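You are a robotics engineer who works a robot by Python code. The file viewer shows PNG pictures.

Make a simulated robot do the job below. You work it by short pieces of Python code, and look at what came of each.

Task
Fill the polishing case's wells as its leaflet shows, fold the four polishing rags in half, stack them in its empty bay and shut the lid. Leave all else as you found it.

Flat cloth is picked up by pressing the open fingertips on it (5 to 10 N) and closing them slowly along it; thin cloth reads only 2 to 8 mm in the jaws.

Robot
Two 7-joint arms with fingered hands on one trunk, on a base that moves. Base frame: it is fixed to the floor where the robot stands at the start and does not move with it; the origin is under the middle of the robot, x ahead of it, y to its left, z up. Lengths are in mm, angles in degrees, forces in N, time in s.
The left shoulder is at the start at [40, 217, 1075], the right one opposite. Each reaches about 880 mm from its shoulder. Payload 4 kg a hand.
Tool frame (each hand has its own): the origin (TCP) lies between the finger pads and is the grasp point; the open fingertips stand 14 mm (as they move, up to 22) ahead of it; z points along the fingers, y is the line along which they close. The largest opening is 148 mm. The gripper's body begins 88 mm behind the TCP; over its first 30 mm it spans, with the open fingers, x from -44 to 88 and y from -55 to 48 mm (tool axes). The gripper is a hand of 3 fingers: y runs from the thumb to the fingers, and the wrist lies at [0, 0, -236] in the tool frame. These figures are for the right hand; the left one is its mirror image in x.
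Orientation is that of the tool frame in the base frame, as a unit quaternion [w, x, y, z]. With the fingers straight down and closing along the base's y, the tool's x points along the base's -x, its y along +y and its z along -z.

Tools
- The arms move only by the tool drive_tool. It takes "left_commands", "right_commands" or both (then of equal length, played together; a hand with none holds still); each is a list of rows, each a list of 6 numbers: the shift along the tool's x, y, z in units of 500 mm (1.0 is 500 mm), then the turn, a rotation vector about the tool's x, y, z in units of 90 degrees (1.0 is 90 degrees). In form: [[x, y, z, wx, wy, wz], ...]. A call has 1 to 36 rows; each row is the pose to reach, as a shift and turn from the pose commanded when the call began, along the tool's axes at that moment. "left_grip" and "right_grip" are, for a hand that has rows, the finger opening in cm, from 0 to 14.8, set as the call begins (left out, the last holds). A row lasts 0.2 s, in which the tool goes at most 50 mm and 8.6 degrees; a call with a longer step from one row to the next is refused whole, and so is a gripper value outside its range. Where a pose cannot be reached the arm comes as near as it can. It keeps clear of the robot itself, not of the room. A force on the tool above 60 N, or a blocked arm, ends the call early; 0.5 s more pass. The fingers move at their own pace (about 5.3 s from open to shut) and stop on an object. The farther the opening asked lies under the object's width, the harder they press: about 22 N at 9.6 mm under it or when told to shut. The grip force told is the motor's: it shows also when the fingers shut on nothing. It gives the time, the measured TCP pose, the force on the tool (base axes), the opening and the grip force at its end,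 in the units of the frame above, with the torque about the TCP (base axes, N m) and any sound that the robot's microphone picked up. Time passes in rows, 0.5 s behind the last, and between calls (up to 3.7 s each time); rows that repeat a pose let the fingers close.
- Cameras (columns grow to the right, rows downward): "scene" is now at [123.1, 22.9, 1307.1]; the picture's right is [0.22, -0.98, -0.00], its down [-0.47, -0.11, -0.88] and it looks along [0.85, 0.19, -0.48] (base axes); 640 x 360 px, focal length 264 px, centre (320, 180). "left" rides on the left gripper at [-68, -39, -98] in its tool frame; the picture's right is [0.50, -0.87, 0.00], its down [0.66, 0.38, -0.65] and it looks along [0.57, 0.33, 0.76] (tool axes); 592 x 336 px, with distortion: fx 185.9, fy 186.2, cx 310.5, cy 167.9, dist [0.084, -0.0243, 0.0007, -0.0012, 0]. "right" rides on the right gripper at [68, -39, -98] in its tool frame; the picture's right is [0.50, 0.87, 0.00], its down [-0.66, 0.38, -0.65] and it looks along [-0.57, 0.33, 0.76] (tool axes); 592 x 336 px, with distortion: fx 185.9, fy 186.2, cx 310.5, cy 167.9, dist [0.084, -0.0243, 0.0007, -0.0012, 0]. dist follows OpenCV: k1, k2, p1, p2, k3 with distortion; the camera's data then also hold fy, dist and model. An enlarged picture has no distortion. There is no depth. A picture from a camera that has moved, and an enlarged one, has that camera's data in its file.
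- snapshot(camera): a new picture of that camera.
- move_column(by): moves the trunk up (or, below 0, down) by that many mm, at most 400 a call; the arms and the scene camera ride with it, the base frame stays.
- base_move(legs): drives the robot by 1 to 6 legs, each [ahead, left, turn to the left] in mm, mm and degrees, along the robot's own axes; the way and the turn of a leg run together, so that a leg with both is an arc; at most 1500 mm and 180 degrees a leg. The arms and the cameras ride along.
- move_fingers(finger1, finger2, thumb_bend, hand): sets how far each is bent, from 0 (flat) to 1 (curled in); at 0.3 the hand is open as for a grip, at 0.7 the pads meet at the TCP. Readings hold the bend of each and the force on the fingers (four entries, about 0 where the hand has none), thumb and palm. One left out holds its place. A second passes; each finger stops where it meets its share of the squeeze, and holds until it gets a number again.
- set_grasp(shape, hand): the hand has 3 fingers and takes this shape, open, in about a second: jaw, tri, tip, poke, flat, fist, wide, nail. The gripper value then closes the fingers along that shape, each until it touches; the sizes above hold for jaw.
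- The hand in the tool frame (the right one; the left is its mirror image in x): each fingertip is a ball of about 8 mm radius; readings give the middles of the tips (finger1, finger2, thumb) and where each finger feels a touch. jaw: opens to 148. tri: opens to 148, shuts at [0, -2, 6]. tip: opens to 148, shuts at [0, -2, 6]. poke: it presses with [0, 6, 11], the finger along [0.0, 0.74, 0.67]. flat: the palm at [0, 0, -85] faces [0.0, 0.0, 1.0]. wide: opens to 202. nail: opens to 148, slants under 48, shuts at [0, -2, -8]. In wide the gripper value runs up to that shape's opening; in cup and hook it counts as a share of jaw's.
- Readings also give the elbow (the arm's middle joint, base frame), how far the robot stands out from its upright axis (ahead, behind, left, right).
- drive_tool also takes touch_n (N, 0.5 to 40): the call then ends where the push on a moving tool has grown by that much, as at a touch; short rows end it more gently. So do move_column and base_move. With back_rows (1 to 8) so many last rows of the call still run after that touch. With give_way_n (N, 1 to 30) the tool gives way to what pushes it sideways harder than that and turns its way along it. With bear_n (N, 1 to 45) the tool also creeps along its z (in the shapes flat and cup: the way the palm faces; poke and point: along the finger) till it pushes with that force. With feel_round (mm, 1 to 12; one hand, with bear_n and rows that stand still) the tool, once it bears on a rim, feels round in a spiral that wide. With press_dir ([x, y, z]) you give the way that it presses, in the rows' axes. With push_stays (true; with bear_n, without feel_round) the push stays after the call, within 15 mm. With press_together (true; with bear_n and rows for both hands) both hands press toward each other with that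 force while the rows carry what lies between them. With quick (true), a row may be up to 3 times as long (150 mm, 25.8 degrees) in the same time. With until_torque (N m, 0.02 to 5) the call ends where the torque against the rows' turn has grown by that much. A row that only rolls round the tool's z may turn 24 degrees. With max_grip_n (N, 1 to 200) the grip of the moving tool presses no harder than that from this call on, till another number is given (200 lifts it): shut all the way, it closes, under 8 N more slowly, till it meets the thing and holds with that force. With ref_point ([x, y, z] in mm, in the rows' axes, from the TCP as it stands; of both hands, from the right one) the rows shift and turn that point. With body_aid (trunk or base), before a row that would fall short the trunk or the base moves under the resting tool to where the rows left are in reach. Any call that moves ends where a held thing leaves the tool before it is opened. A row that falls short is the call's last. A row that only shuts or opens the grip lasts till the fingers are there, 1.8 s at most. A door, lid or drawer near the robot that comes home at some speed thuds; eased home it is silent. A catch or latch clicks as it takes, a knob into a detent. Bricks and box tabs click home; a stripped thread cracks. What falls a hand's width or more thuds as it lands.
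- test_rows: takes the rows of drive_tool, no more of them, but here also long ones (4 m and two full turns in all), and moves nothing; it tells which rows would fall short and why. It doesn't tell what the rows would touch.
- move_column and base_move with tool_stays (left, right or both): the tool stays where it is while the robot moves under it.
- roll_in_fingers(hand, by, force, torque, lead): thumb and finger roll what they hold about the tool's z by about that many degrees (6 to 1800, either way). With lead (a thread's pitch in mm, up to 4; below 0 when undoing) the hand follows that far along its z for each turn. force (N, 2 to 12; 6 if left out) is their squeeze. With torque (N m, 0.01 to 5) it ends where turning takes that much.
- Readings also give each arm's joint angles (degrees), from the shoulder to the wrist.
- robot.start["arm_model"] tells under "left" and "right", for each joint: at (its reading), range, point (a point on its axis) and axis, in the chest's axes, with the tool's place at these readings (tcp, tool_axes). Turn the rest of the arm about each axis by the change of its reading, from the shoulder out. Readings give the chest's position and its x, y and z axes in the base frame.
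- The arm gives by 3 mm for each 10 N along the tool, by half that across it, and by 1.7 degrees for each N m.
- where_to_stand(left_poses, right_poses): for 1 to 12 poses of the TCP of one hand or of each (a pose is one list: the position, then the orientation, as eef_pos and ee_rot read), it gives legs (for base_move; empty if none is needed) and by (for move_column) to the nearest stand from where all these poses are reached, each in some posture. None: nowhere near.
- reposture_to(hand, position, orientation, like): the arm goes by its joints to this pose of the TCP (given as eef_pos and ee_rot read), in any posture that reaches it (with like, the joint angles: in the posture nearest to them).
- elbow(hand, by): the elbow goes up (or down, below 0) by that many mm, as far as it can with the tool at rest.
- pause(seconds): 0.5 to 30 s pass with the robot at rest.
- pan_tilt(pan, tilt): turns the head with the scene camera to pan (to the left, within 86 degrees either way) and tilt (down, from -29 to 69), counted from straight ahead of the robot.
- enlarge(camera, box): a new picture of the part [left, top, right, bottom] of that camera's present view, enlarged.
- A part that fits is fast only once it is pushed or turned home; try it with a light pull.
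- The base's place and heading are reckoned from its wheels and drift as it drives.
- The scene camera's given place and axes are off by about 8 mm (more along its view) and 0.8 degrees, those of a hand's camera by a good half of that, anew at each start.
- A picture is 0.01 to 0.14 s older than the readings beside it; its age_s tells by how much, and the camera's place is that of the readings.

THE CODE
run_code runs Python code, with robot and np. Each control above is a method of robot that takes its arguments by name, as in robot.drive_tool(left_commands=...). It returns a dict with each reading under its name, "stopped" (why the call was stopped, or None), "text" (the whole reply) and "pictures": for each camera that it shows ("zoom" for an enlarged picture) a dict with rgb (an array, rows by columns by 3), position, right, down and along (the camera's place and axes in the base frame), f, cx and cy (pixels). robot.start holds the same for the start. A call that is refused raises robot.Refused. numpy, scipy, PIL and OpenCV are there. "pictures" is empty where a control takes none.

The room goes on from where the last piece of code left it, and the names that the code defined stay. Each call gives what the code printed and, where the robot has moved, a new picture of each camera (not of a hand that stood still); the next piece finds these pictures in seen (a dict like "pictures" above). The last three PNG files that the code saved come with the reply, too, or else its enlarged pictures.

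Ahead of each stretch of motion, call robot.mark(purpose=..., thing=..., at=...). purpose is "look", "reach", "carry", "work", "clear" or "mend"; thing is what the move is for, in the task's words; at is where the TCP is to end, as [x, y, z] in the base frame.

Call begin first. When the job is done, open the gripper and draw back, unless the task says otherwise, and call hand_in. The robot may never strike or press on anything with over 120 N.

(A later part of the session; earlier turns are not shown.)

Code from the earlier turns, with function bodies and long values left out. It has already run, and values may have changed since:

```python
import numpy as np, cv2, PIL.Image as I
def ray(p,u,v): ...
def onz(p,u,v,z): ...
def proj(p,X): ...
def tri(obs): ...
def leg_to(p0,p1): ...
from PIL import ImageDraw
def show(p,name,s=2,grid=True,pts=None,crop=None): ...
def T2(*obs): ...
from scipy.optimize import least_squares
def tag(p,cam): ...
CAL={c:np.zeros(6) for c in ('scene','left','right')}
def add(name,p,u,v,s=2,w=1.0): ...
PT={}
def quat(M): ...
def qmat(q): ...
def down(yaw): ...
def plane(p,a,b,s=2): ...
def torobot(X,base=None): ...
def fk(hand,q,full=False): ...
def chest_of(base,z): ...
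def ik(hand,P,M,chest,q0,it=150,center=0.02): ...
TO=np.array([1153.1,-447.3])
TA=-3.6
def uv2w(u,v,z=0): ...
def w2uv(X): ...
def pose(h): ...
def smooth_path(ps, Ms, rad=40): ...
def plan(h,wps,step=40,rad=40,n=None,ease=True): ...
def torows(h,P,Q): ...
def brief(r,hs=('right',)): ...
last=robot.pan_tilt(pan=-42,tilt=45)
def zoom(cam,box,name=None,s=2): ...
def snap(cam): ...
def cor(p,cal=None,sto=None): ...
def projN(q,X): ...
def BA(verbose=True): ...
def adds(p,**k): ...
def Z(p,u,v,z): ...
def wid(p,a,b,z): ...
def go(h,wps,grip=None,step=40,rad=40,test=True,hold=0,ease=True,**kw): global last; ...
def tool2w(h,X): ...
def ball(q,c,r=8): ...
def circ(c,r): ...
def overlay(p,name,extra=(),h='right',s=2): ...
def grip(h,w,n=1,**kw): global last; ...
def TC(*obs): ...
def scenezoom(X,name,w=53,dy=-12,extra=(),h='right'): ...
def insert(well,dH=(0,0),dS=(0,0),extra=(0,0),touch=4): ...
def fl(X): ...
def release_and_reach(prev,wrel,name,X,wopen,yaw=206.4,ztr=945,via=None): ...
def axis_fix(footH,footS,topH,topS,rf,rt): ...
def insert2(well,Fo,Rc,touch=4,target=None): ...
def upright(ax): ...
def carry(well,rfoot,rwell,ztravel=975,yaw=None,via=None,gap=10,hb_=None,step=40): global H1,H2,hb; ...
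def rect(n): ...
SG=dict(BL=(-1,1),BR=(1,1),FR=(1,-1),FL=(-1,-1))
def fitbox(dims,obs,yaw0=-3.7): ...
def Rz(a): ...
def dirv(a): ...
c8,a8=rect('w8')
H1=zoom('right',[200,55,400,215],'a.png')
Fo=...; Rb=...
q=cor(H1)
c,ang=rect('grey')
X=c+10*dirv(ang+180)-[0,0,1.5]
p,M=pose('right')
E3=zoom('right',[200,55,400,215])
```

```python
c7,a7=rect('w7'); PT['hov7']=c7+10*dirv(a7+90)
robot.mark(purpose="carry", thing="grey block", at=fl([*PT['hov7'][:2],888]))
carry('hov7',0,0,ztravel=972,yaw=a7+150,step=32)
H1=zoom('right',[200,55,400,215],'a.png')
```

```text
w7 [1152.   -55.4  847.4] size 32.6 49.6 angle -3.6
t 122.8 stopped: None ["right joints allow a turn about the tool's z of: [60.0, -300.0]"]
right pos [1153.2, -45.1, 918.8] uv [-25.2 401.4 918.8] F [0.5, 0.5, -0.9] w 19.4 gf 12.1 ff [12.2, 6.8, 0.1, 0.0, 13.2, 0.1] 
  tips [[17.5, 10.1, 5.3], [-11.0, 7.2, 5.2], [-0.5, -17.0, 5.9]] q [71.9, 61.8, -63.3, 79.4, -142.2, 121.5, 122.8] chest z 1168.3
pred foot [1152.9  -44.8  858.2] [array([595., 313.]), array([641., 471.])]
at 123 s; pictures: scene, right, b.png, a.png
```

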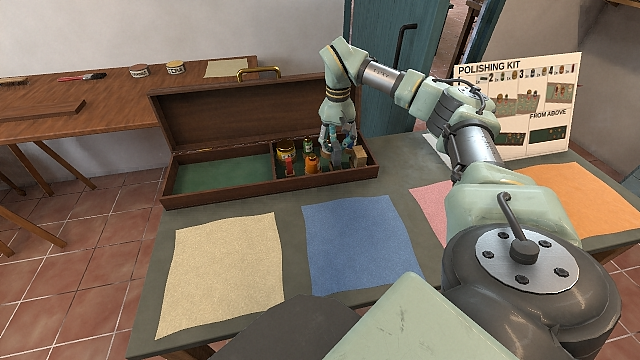

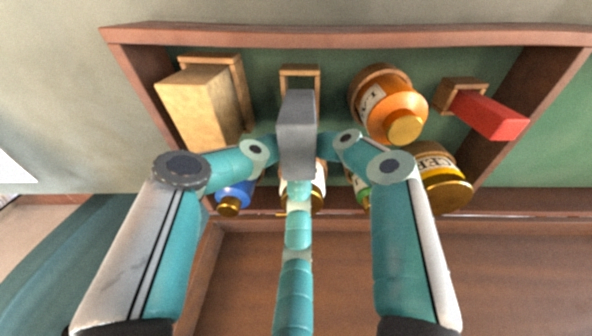

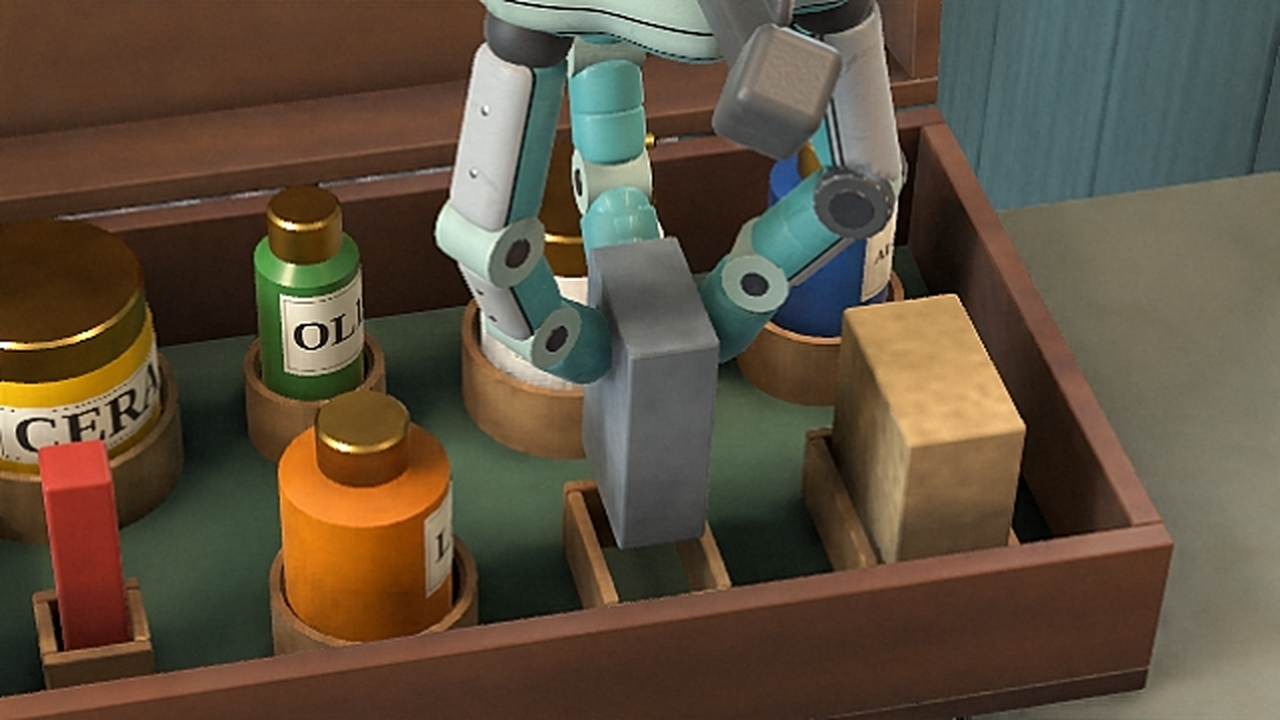

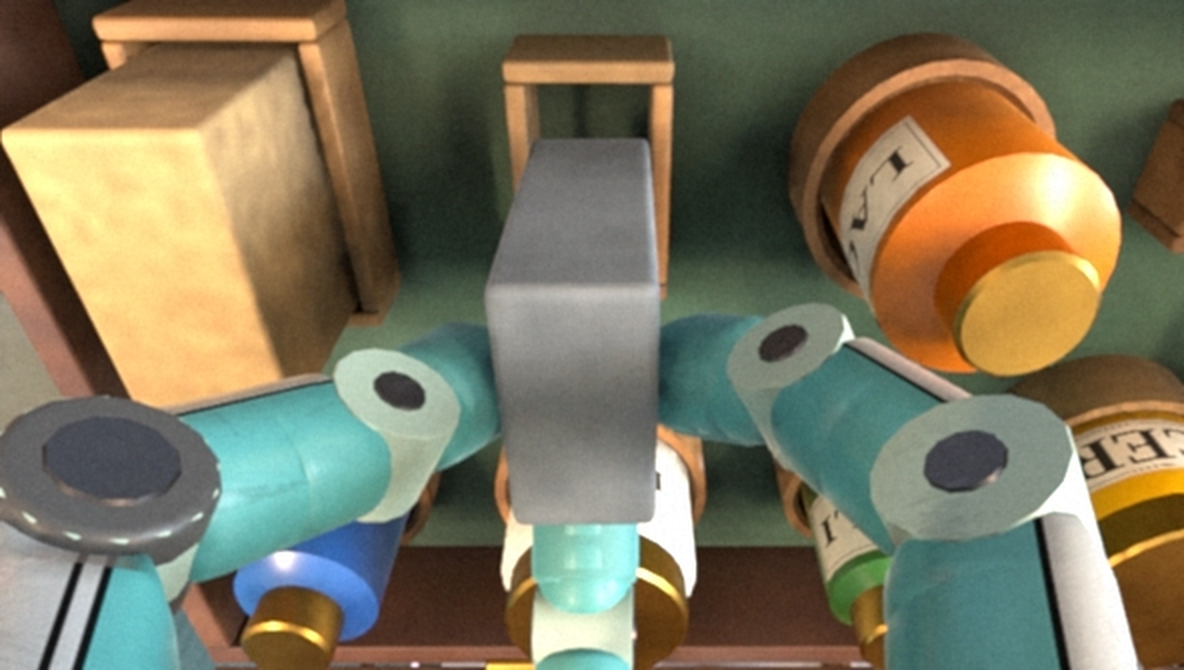

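```python
Fo,Rb=fitbox((21.5,39.6,63.2),[(H1,'FR',1,(485,287)),(H1,'FL',1,(660,289)),(H1,'BL',1,(654,523)),(H1,'BR',1,(513,523)),(H1,'FR',0,(534,139)),(H1,'FL',0,(650,139)),
  (H2,'BL',1,(594,249)),(H2,'BR',1,(677,236)),(H2,'FL',1,(630,358)),(H2,'FR',1,(720,347)),(H2,'FL',0,(620,550)),(H2,'FR',0,(705,537))])
q=cor(H1); print([(k,(2*proj(q,PT['w7'+k])).round(0)) for k in SG]); print(c7)
assert np.linalg.norm((Fo-c7)[:2])<6
fz=insert2('w7',Fo,Rz(a7)@Rb.T,target=c7,touch=3.5)
scenezoom(c7,'a.png');
```

```text
foot [1151.8  -52.1  858.3] rot [ 2.5 -0.1 -4.1] res [ 3.6  0.2  0.4 -1.  -0.6  0.1  2.7 -0.3  1.9  0.7  0.5  1.4 -0.1 -0.9  4.5  0.6  2.8 -1.2  3.4 -2.5  2.3  1.2  2.5  1.9]
[('BL', array([668., 308.])), ('BR', array([528., 309.])), ('FR', array([505.,  77.])), ('FL', array([676.,  77.]))]
[1152.   -55.4  847.4]
t 125.3 stopped: stopped in row 8 (right hand): the force on the tool changed by as much as was asked; the commanded pose now lies on the row's line, as far along as the tool got ["right joints allow a turn about the tool's z of: [60.0, -300.0]", "stopped in row 8 (right hand): the force on the tool changed by as much as was asked; the commanded pose now lies on the row's line, as far along as the tool got"]
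right pos [1153.0, -45.9, 885.3] uv [-25.3 400.6 885.3] F [1.0, -0.6, 0.6] w 19.2 gf 11.7 ff [11.9, 5.7, 0.0, 0.0, 14.0, 0.2] 
  tips [[17.5, 10.1, 5.3], [-12.8, 7.0, 5.5], [0.1, -18.8, 5.7]] q [68.7, 59.9, -63.5, 75.4, -140.9, 118.9, 121.5] chest z 1168.3
foot z 825.1924033630455
at 125 s; pictures: scene, right, a.png
```

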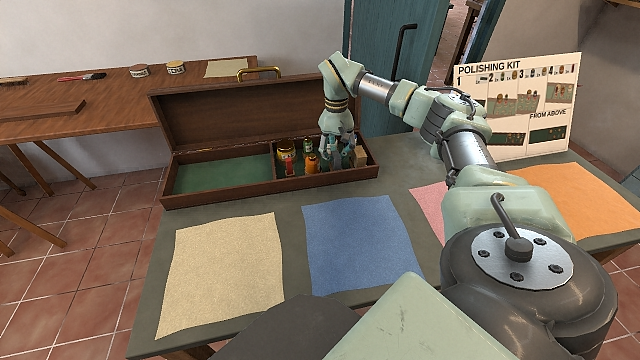

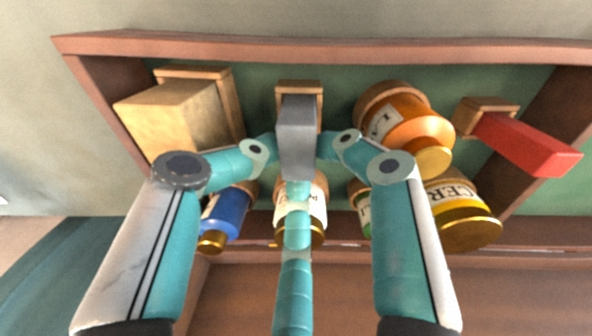

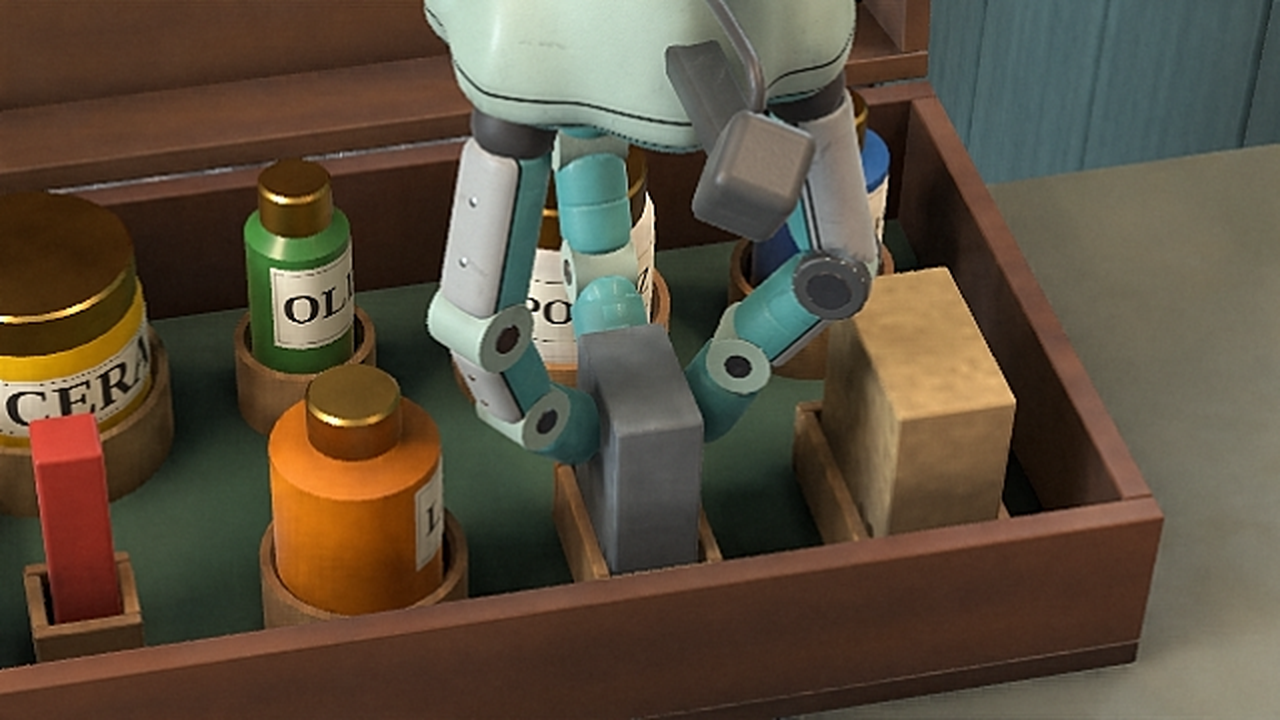

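```python
p,M=pose('right')
robot.mark(purpose="clear", thing="grey block", at=fl([p[0],p[1],950]))
grip('right',32)
X=uv2w(-252,246,940)
robot.mark(purpose="reach", thing="cream polishing rag", at=fl(X))
go('right',[[p[0],p[1],965],(uv2w(-230,262,975),down(215+TA)),(X,down(225+TA))],step=36,rad=25)
K1=zoom('scene',[262,120,392,193],'a.png')
Lp=snap('left'); I.fromarray(Lp['rgb']).resize((1184,672),I.LANCZOS).save('b.png')
for n in ('cFLrag','cFRrag','cBRrag','cBLrag','bFLrag','bFRrag','ragB','bBLrag','cFL','cFR','cBR','divF','hinge','hingeL','lidTR','tFL'): print(n,w2uv(PT[n]))
```

```text
t 126.6 stopped: None ["right joints allow a turn about the tool's z of: [60.0, -300.0]"]
right pos [1153.0, -45.9, 885.5] uv [-25.3 400.6 885.5] F [0.6, 0.0, 0.7] w 30.4 gf 0.1 ff [0.0, 0.4, 0.1, 0.1, 0.0, 0.0] 
  tips [[20.9, 12.7, 5.8], [-19.9, 12.0, 5.6], [0.2, -24.3, 6.3]] q [68.7, 59.9, -63.5, 75.4, -140.9, 118.9, 121.5] chest z 1168.3
t 130.8 stopped: None ["right joints allow a turn about the tool's z of: [100.0, -280.0]"]
right pos [917.7, -185.8, 940.8] uv [-251.4  246.2  940.8] F [-0.2, 0.0, 0.8] w 30.6 gf 0.0 ff [0.0, 0.0, 0.0, 0.1, 0.0, 0.0] 
  tips [[20.9, 12.7, 5.8], [-19.9, 12.0, 5.6], [0.2, -24.3, 6.3]] q [81.2, 42.0, -75.2, 105.3, -137.7, 124.5, 93.5] chest z 1168.3
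cFLrag [-474.4   16.3  819.6]
cFRrag [-224.9   21.6  819.5]
cBRrag [-227.4  274.4  819.2]
cBLrag [-477.6  268.2  819.4]
bFLrag [-167.9   26.3  819.4]
bFRrag [ 82.1  14.8 819.5]
ragB [ 96.5 266.1 819.5]
bBLrag [-153.3  278.3  819. ]
cFL [-511.6  338.6  867.4]
cFR [ 91.6 342.7 867.2]
cBR [ 90.3 521.1 871.1]
divF [-210.9  347.7  867.6]
hinge [-11.  525.2 870.1]
hingeL [-411.2  523.4  870. ]
lidTR [  90.   561.6 1050.8]
tFL [-519.7   -1.7  817.9]
at 131 s; pictures: scene, right, a.png, b.png
```

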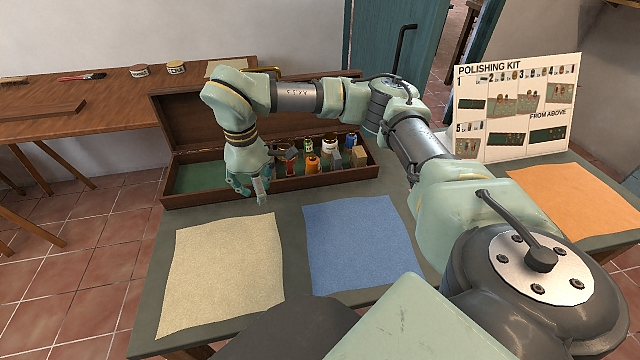

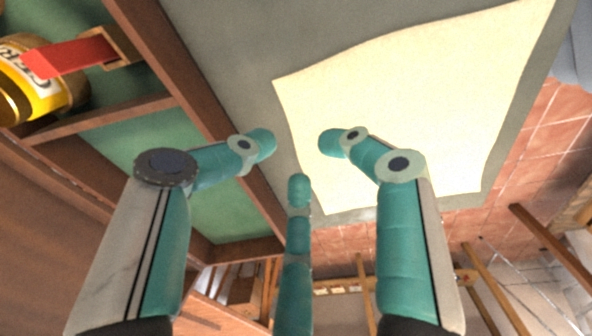

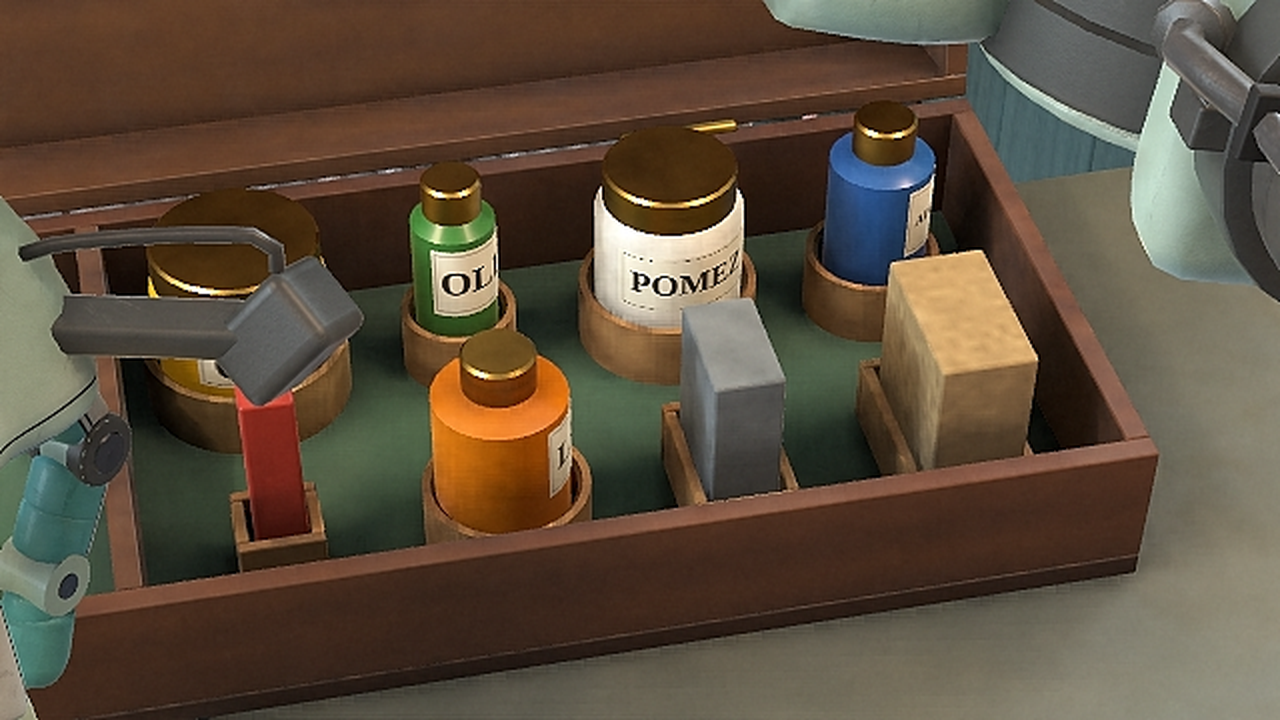

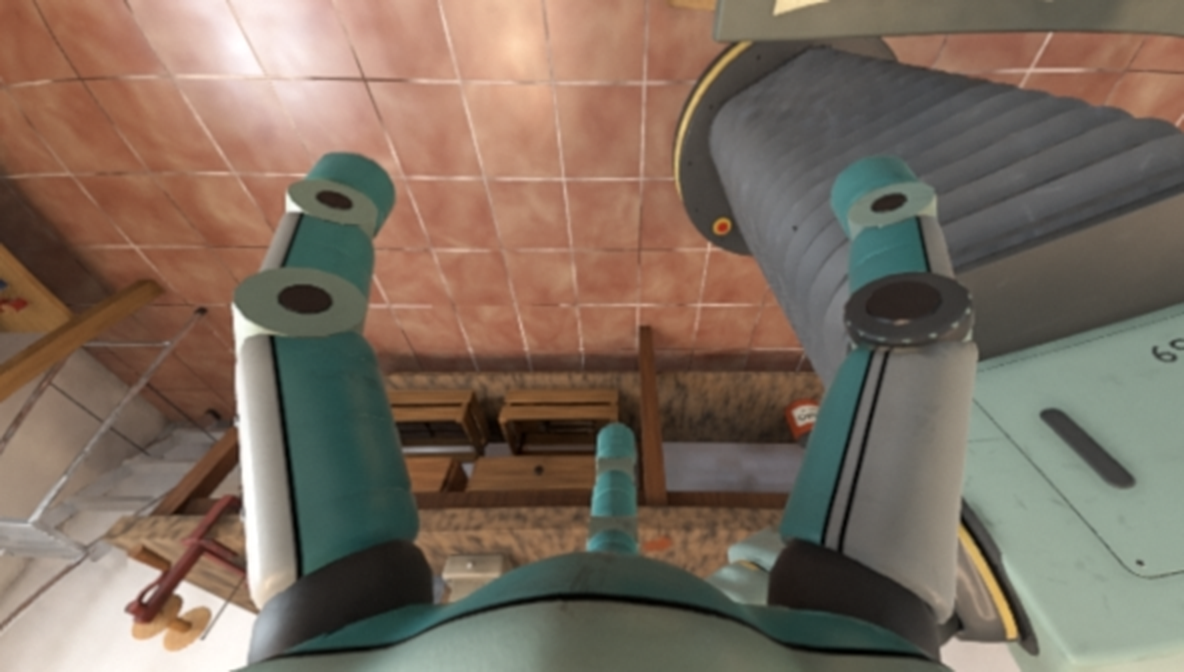

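```python
print('leg foot',w2uv(Z(Lp,671,6,0)),w2uv(Z(Lp,712,9,0)))
print('base rim',[torobot(Z(Lp,u,v,120)).round(0) for u,v in [(672,160),(690,85),(735,45),(700,225)]])
for D in (300,320):
  base=[*uv2w(-351,-D)[:2],90+TA]
  for h,du,yaw in (('right',100,225),('left',-100,315)):
    q=last[h+'_joint angles']
    for v,z in [(246,835),(145,935),(42,840),(42,900)]:
        q,e,mg,el=ik(h,uv2w(-351+du,v,z),down(yaw+TA),chest_of(base,1168),q,it=80)
        print(D,h,v,z,q.round(0),round(e,1),round(mg),w2uv(el).round(0))
```

```text
leg foot [-492.8   15.1    0. ] [-388.     8.2    0. ]
base rim [array([119., 257., 120.]), array([258., 144., 120.]), array([276.,  20., 120.]), array([-107.,  259.,  120.])]
300 right 246 835 [  84.   21. -100.   82. -121.   93.   78.] 0.0 43 [ -28.   88. 1131.]
300 right 145 935 [  98.   29. -100.  110. -116.   98.   96.] 0.0 34 [  16.   72. 1210.]
300 right 42 840 [  86.   29. -107.  130. -132.   93.  119.] 0.0 14 [  19.   71. 1140.]
300 right 42 900 [  93.   30. -102.  132. -124.   96.  118.] 0.0 12 [  23.   70. 1184.]
300 left 246 835 [  83.   22.  -98.   82. -123.   95.   77.] 0.0 41 [-674.   87. 1126.]
300 left 145 935 [  97.   29. -100.  111. -116.   98.   96.] 0.0 33 [-718.   71. 1207.]
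300 left 42 840 [  86.   29. -106.  130. -132.   93.  119.] 0.0 14 [-721.   71. 1140.]
300 left 42 900 [  93.   30. -102.  132. -124.   96.  118.] 0.0 12 [-725.   70. 1184.]
320 right 246 835 [  84.   19.  -99.   75. -120.   93.   74.] 0.0 42 [ -41.   72. 1130.]
320 right 145 935 [  98.   28. -101.  106. -115.   98.   92.] 0.0 38 [  10.   54. 1210.]
320 right 42 840 [  87.   29. -107.  126. -130.   92.  116.] 0.0 18 [  20.   51. 1144.]
320 right 42 900 [  94.   30. -103.  128. -122.   95.  114.] 0.0 16 [  23.   50. 1188.]
320 left 246 835 [  83.   20.  -98.   75. -122.   95.   73.] 0.0 42 [-662.   71. 1126.]
320 left 145 935 [  97.   28. -100.  106. -115.   98.   92.] 0.0 38 [-712.   54. 1208.]
320 left 42 840 [  87.   30. -106.  126. -130.   92.  116.] 0.0 18 [-722.   51. 1144.]
320 left 42 900 [  94.   30. -102.  128. -122.   95.  114.] 0.0 16 [-725.   49. 1188.]
at 131 s; pictures: none, as the robot has not moved
```

```python
def go2(wl,wr,grip=None,step=36,rad=30,hold=0,ease=True,test=True,**kw):
    global last
    n=max(len(plan('left',wl,step,rad,ease=ease)[0]),len(plan('right',wr,step,rad,ease=ease)[0]))
    a={}
    for h,w in (('left',wl),('right',wr)):
        rows=torows(h,*plan(h,w,step,rad,n=n,ease=ease)); a[h+'_commands']=rows+[rows[-1]]*hold
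    if test:
        t=robot.test_rows(**a)
        if 'short' in t['text'] or 'every row is in reach' not in t['text']: print('TEST:',t['text']); raise RuntimeError('rows fall short')
    if grip is not None: a['left_grip']=a['right_grip']=grip/10
    last=robot.drive_tool(**a,**kw); brief(last,('left','right')); return last
def brief(r,hs=('right',)):
    print('t',r.get('t'),'stopped:',r['stopped'],[l for l in r['text'].split('\n') if not l.startswith(('left_','right_','t:','trunk','robot x','stands','chest','head','stopped','left joints','right joints'))])
    for h in hs:
        print(' ',h,'uv',w2uv(r[h+'_eef_pos']),'F',r[h+'_contact_force'],'w',r[h+'_gripper_width'],'gf',r[h+'_grasp_force'],'ff',r[h+'_finger forces'],'\n    tips',r[h+'_fingertips'],'q',np.round(r[h+'_joint angles']).tolist(),'chest z',r['chest position'][2])
def stand(u,D,th=0,**kw):
    global last
    last=robot.base_move(legs=[leg_to(last['robot x, y, heading'],[*uv2w(u,-D)[:2],90+TA+th])],**kw)
    b=last['robot x, y, heading']; print('base',last['stopped'],w2uv([b[0],b[1],0])[:2],'heading off',round(b[2]-90-TA,1))
robot.mark(purpose="reach", thing="cream polishing rag", at=fl(uv2w(-452,244,880)))
stand(-351,320,tool_stays='right')
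last=robot.pan_tilt(pan=0,tilt=52)
go2([(uv2w(-455,240,960),down(310+TA)),(uv2w(-452,244,890),down(315+TA))],[(uv2w(-252,249,890),down(225+TA))],grip=46,step=40);
```

```text
base None [-350.7 -320.1] heading off 0.3
t 142.4 stopped: None []
  left uv [-451.5  243.3  890.7] F [-0.1, -0.6, -0.2] w 45.6 gf 0.1 ff [0.1, 0.0, 0.1, 0.1, 0.0, 0.0] 
    tips [[-27.4, 14.2, 6.2], [26.7, 14.7, 5.9], [0.3, -30.7, 6.4]] q [79.0, 20.0, -78.0, 81.0, -142.0, 118.0, 63.0] chest z 1167.8
  right uv [-250.9  249.1  889.9] F [0.4, 0.0, 0.6] w 44.6 gf 0.0 ff [0.1, 0.0, 0.1, 0.0, 0.0, 0.0] 
    tips [[26.8, 16.0, 6.0], [-26.6, 16.8, 5.9], [0.1, -31.0, 6.4]] q [82.0, 22.0, -83.0, 80.0, -135.0, 113.0, 66.0] chest z 1167.8
at 142 s; pictures: scene, right, left
```

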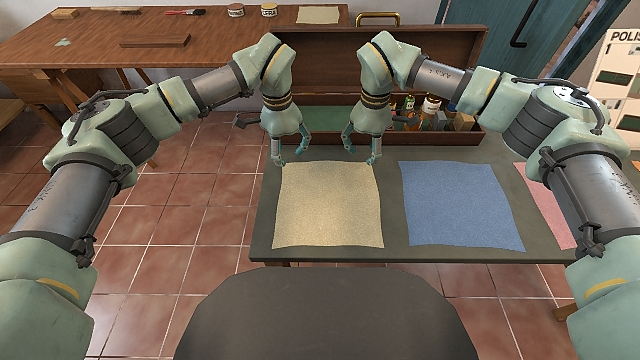

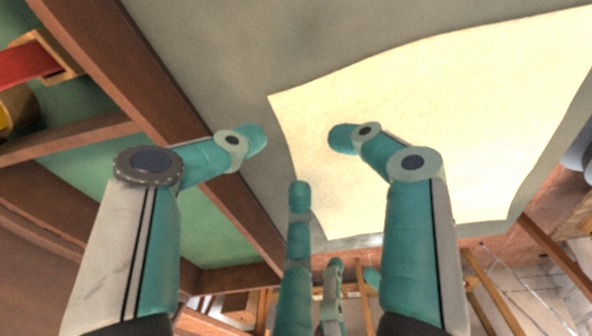

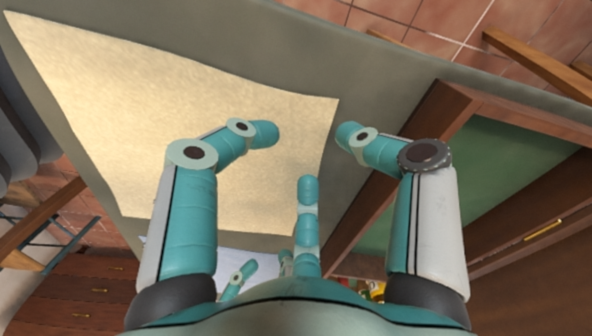

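```python
ZT=819.4
def topdown(name,u0,u1,v0,v1,z=ZT,sc=2.5,cam='scene',marks=(),grid=50):
    q=cor(snap(cam))
    cs=np.array([proj(q,uv2w(u,v,z)) for u in (u0,u1) for v in (v0,v1)])
    W,H=(640,360) if cam=='scene' else (592,336)
    lo=np.clip(cs.min(0)-2,0,[W-10,H-10]); hi=np.clip(cs.max(0)+2,10,[W,H])
    if cam=='scene': pz=zoom(cam,[float(lo[0]),float(lo[1]),float(hi[0]),float(hi[1])]); q=cor(pz)
    U,V=np.meshgrid(u0+(np.arange(int((u1-u0)*sc))+.5)/sc,v1-(np.arange(int((v1-v0)*sc))+.5)/sc)
    a=np.radians(TA); X=np.stack([TO[0]+U*np.cos(a)-V*np.sin(a),TO[1]+U*np.sin(a)+V*np.cos(a),0*U+z],-1)
    if 'dist' in q:
        uv=np.array([proj(q,x) for x in X[::1,::1].reshape(-1,3)[:0]]); Y=X.reshape(-1,3)-q['position']; zz=np.maximum(Y@q['along'],1); x=Y@q['right']/zz; y=Y@q['down']/zz
        k1,k2,p1,p2,k3=q['dist']; r2=np.minimum(x*x+y*y,3.5); s=1+k1*r2+k2*r2*r2
        uv=np.c_[q['f']*(x*s+2*p1*x*y+p2*(r2+2*x*x))+q['cx'],q['fy']*(y*s+p1*(r2+2*y*y)+2*p2*x*y)+q['cy']]
    else: uv=projN(q,X.reshape(-1,3))
    uv=(uv-0.5).reshape(*U.shape,2).astype(np.float32)
    arr=cv2.remap(q['rgb'],uv[...,0],uv[...,1],cv2.INTER_CUBIC)
    im=I.fromarray(arr); d=ImageDraw.Draw(im)
    for u in np.arange(np.ceil(u0/grid)*grid,u1,grid):
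        d.text(((u-u0)*sc+2,2),str(int(u)),fill=(255,255,0))
        for v in np.arange(np.ceil(v0/grid)*grid,v1,grid):
            x,y=(u-u0)*sc,(v1-v)*sc; d.line([x-3,y,x+3,y],fill=(255,0,0)); d.line([x,y-3,x,y+3],fill=(255,0,0))
    for v in np.arange(np.ceil(v0/grid)*grid,v1,grid): d.text((2,(v1-v)*sc-10),str(int(v)),fill=(255,255,0))
    for m in marks:
        x,y=(m[0]-u0)*sc,(v1-m[1])*sc; d.ellipse([x-4,y-4,x+4,y+4],outline=(0,255,255))
    im.save(name); return dict(arr=arr,u0=u0,v1=v1,sc=sc,pic=q)
T=topdown('a.png',-540,130,-20,400,sc=2,marks=[w2uv(PT[n]) for n in ('cFLrag','cFRrag','cBRrag','cBLrag','bFLrag','bFRrag','ragB','bBLrag')])
KR=zoom('right',[200,50,400,220],'b.png'); KL=zoom('left',[210,50,410,220]); overlay(KL,'c.png',h='left')
```

```text
at 142 s; pictures: a.png, b.png, c.png
```

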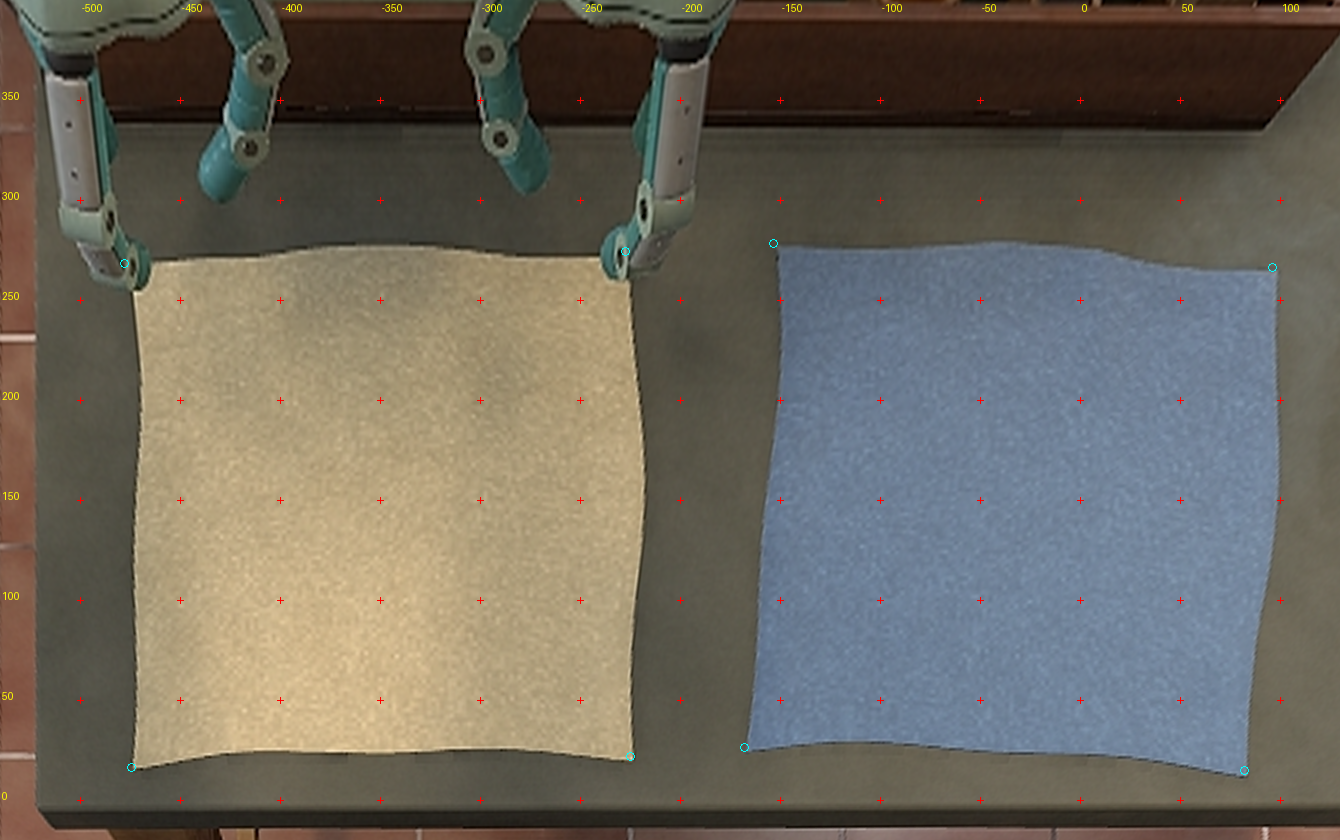

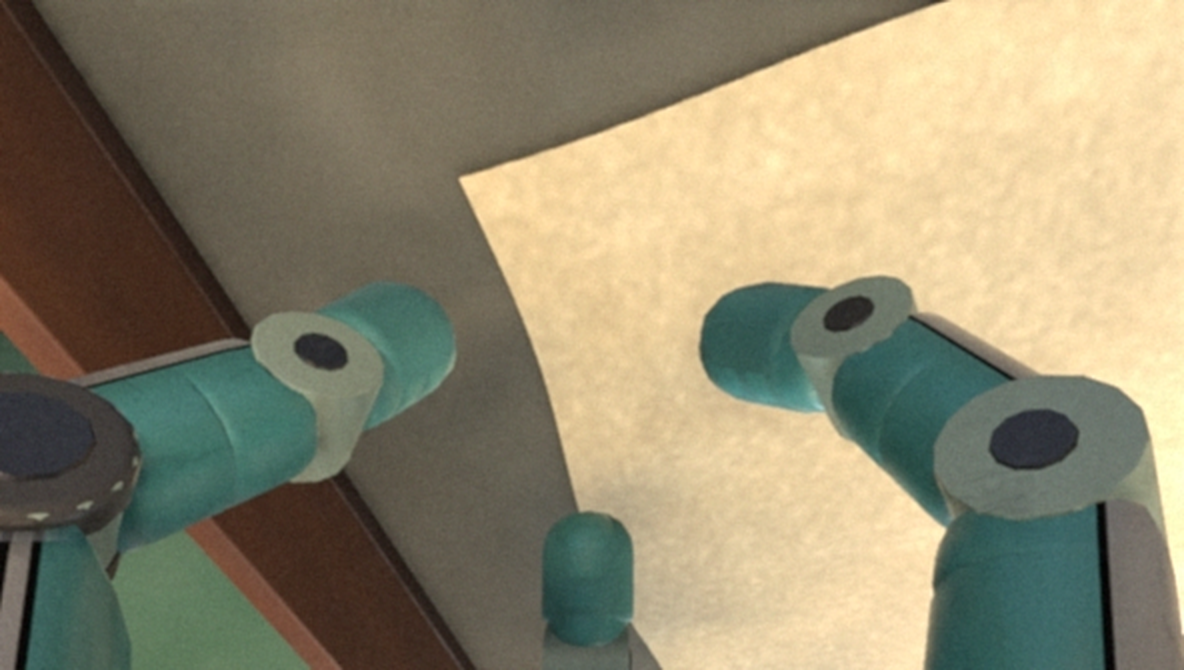

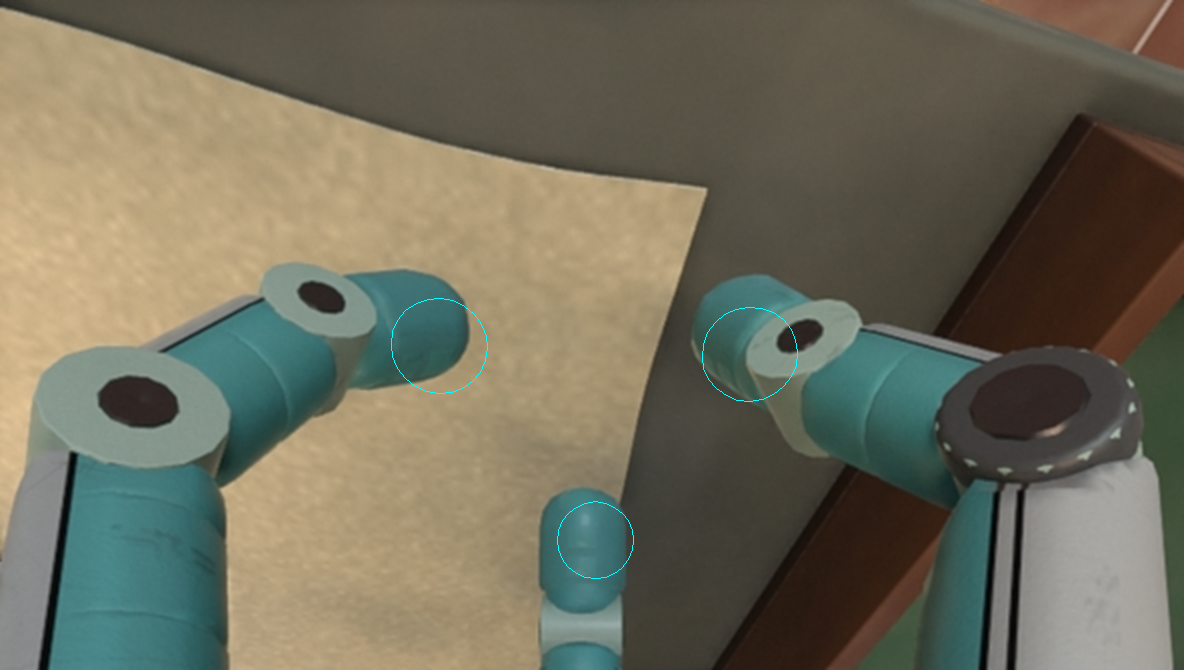

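```python
tp=tool2w('left',last['left_fingertips'])
def f(x):
    c=dict(CAL); c['left']=np.r_[x,CAL['left'][3:]]; q=cor(KL,c)
    return np.r_[np.concatenate([2*proj(q,X)-uv for X,uv in zip(tp,[(420,325),(583,531),(742,334)])])/3,(x-CAL['left'][:3])/[4,4,2]]
s=least_squares(f,CAL['left'][:3]); CAL['left']=np.r_[s.x,CAL['left'][3:]]; print(CAL['left'],s.fun)
cR=w2uv(Z(KR,458,177,ZT)); cL=w2uv(Z(KL,707,188,ZT)); print(cL,cR)
def still2(n,grip=None,**kw):
    global last
    a={h+'_commands':[[0]*6]*n for h in ('left','right')}
    if grip is not None: a['left_grip']=a['right_grip']=grip/10
    last=robot.drive_tool(**a,**kw); brief(last,('left','right')); return last
gl=uv2w(cL[0]+26,cL[1]-26,838); gr=uv2w(cR[0]-26,cR[1]-26,838)
robot.mark(purpose="reach", thing="cream polishing rag", at=fl(gr))
go2([gl],[gr],step=18)
still2(5,bear_n=7)
```

```text
[ 2.5  2.3 -3.2  0.1 -0.1 -0.2] [ 0.4  0.5  0.4 -0.9 -0.7  0.3  0.6  0.7  1.8]
[-473.4  267.1  819.4] [-226.1  272.4  819.4]
t 144.1 stopped: None []
  left uv [-447.6  240.9  838.4] F [-0.1, -0.3, 0.4] w 45.6 gf 0.0 ff [0.0, 0.0, 0.0, 0.1, 0.0, 0.0] 
    tips [[-27.4, 14.2, 6.2], [26.7, 14.7, 5.9], [0.3, -30.7, 6.4]] q [74.0, 20.0, -80.0, 79.0, -142.0, 111.0, 66.0] chest z 1168.6
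  right uv [-252.3  246.1  837.8] F [0.6, 0.4, 1.0] w 44.6 gf 0.0 ff [0.0, 0.0, 0.1, 0.1, 0.0, 0.0] 
    tips [[26.8, 16.0, 6.0], [-26.6, 16.8, 5.9], [0.1, -31.0, 6.4]] q [76.0, 21.0, -84.0, 78.0, -137.0, 108.0, 67.0] chest z 1168.6
t 145.3 stopped: None []
  left uv [-447.7  240.5  835.6] F [-0.1, 0.0, 6.6] w 47.0 gf 0.0 ff [0.0, 0.0, 0.0, 0.1, 0.1, 0.0] 
    tips [[-27.4, 14.2, 6.2], [26.7, 14.7, 5.9], [0.3, -30.7, 6.4]] q [74.0, 20.0, -80.0, 78.0, -142.0, 111.0, 66.0] chest z 1168.8
  right uv [-252.5  246.4  835.8] F [0.4, -0.6, 6.8] w 47.8 gf 0.0 ff [0.1, 0.0, 0.0, 0.0, 0.1, 0.0] 
    tips [[26.8, 16.0, 6.0], [-26.6, 16.8, 5.9], [0.4, -31.6, 4.4]] q [76.0, 21.0, -83.0, 78.0, -137.0, 107.0, 67.0] chest z 1168.8
at 145 s; pictures: scene, right, left
```

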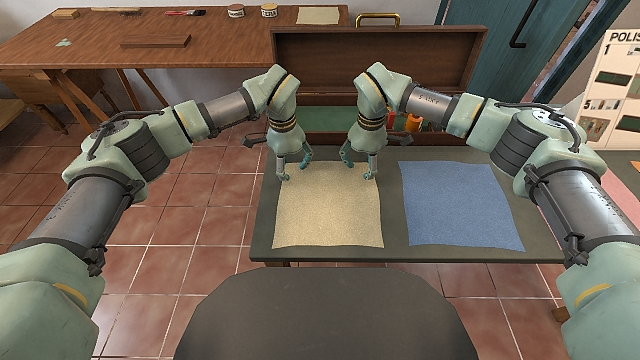

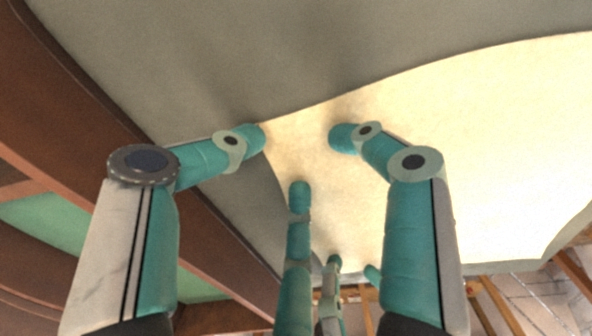

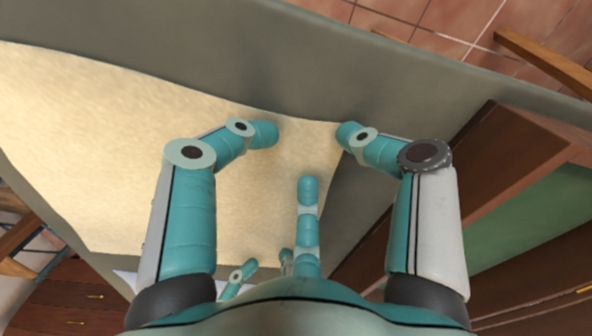

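```python
robot.mark(purpose="work", thing="cream polishing rag", at=fl(gr))
still2(11,grip=0,bear_n=7,max_grip_n=20)
zoom('right',[210,90,390,220],'a.png'); zoom('left',[220,90,400,220],'b.png')
zoom('scene',[255,135,405,220],'c.png');
```

```text
t 149.9 stopped: None []
  left uv [-446.9  240.8  833.7] F [0.3, -0.8, 7.0] w 11.4 gf 20.1 ff [0.0, 0.0, 0.1, 0.0, 0.0, 0.1] 
    tips [[-8.1, 5.7, 1.5], [4.6, 5.9, 1.2], [0.2, -3.6, 3.1]] q [74.0, 19.0, -80.0, 78.0, -142.0, 111.0, 66.0] chest z 1168.8
  right uv [-252.1  246.5  832.5] F [0.8, -0.7, 7.1] w 17.4 gf 19.9 ff [0.1, 0.0, 0.0, 0.0, 0.0, 0.0] 
    tips [[4.4, 5.2, 0.8], [-9.0, 4.9, 1.5], [-0.5, -8.8, 1.7]] q [76.0, 21.0, -84.0, 78.0, -138.0, 107.0, 68.0] chest z 1168.8
at 150 s; pictures: scene, right, left, a.png, b.png, c.png
```

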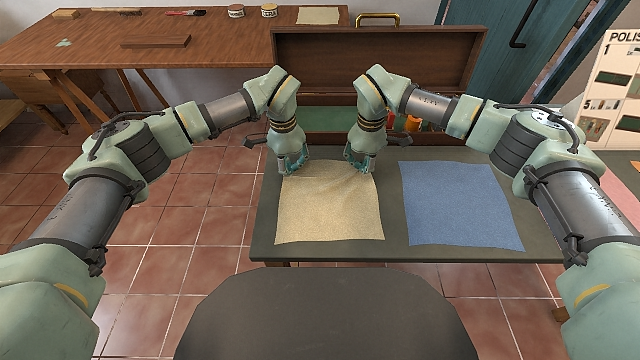

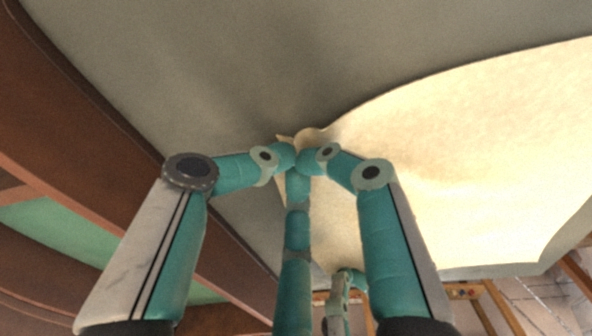

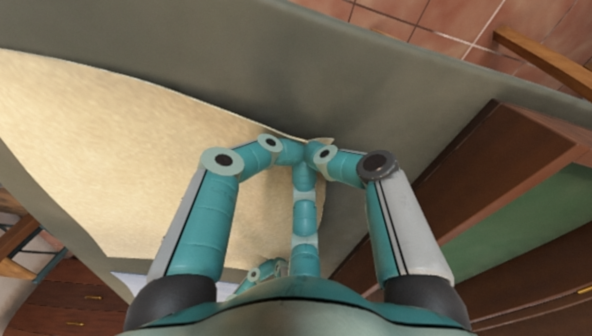

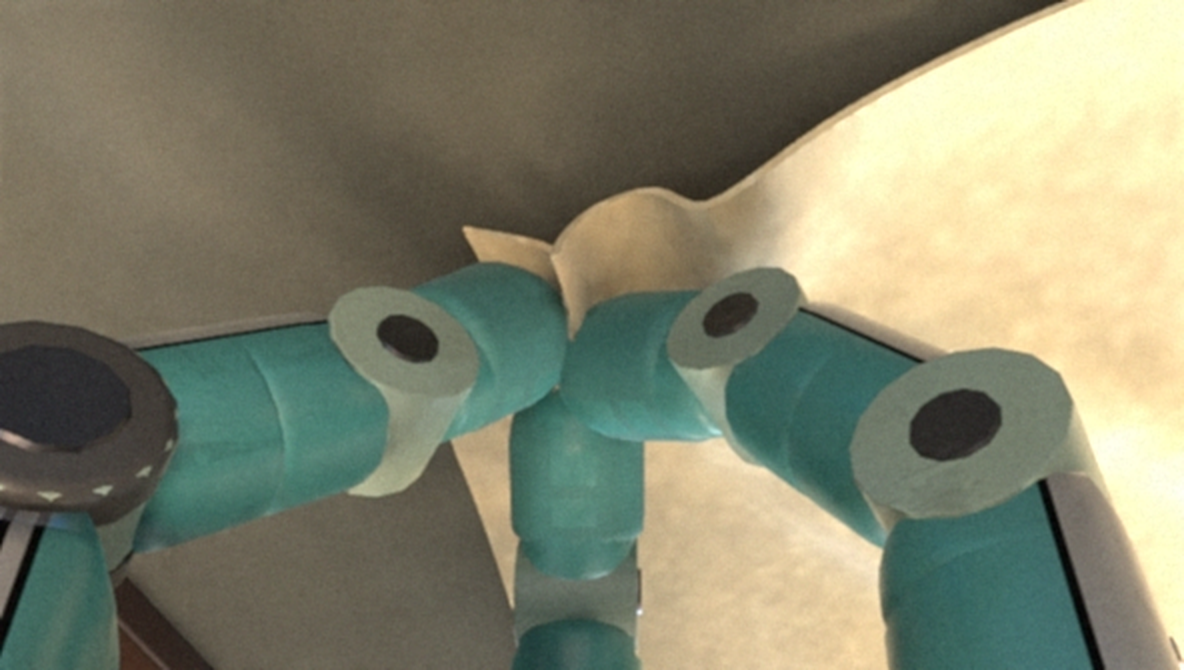

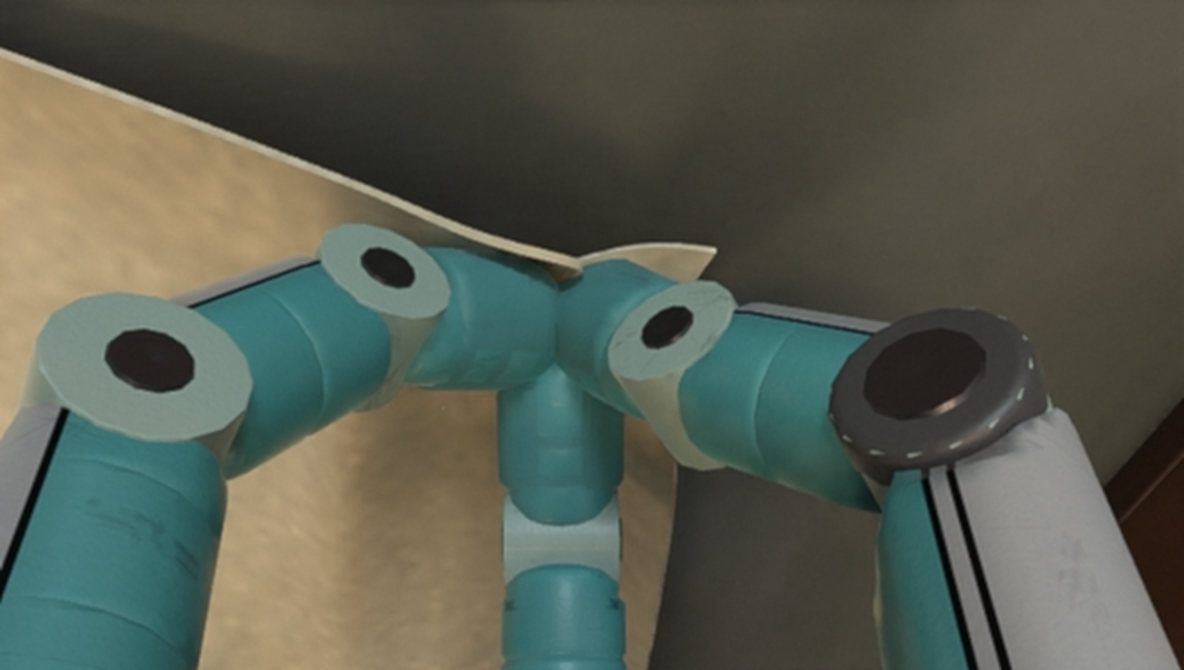

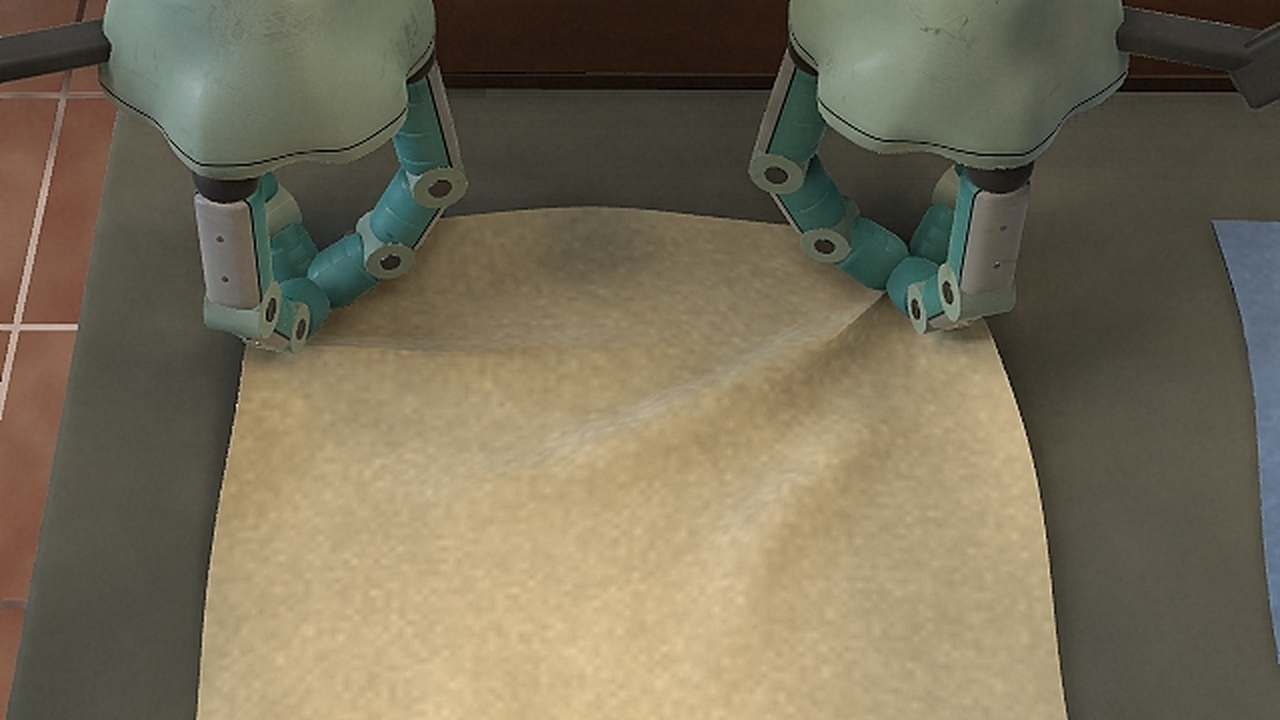

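```python
T=topdown('a.png',-540,-160,-20,330,sc=2)
def uvp(h): return w2uv(last[h+'_eef_pos'])
l,r_=uvp('left'),uvp('right')
robot.mark(purpose="work", thing="cream polishing rag", at=fl(uv2w(r_[0],75,845)))
arc=lambda s,pts:[uv2w(s[0],v,z) for v,z in pts]
go2(arc(l,[(238,868),(205,905),(160,912)]),arc(r_,[(243,868),(210,905),(165,912)]),step=16,rad=25)
zoom('scene',[245,140,415,270],'b.png');
```

```text
t 152.4 stopped: None []
  left uv [-447.   160.1  909. ] F [0.1, 0.2, -0.3] w 9.3 gf 20.1 ff [0.0, 0.1, 0.0, 0.0, 0.1, 0.0] 
    tips [[-6.7, 5.9, 2.2], [4.5, 5.2, 0.8], [0.2, -3.6, 3.1]] q [79.0, 26.0, -79.0, 103.0, -140.0, 122.0, 78.0] chest z 1168.6
  right uv [-252.7  165.2  908.7] F [-0.4, 0.1, -0.3] w 13.0 gf 20.4 ff [0.0, 0.0, 0.1, 0.0, 0.0, 0.1] 
    tips [[2.8, 4.8, 2.3], [-7.4, 5.0, 0.9], [-0.5, -8.9, 3.8]] q [82.0, 28.0, -82.0, 103.0, -136.0, 117.0, 80.0] chest z 1168.6
at 153 s; pictures: scene, right, left, a.png, b.png
```

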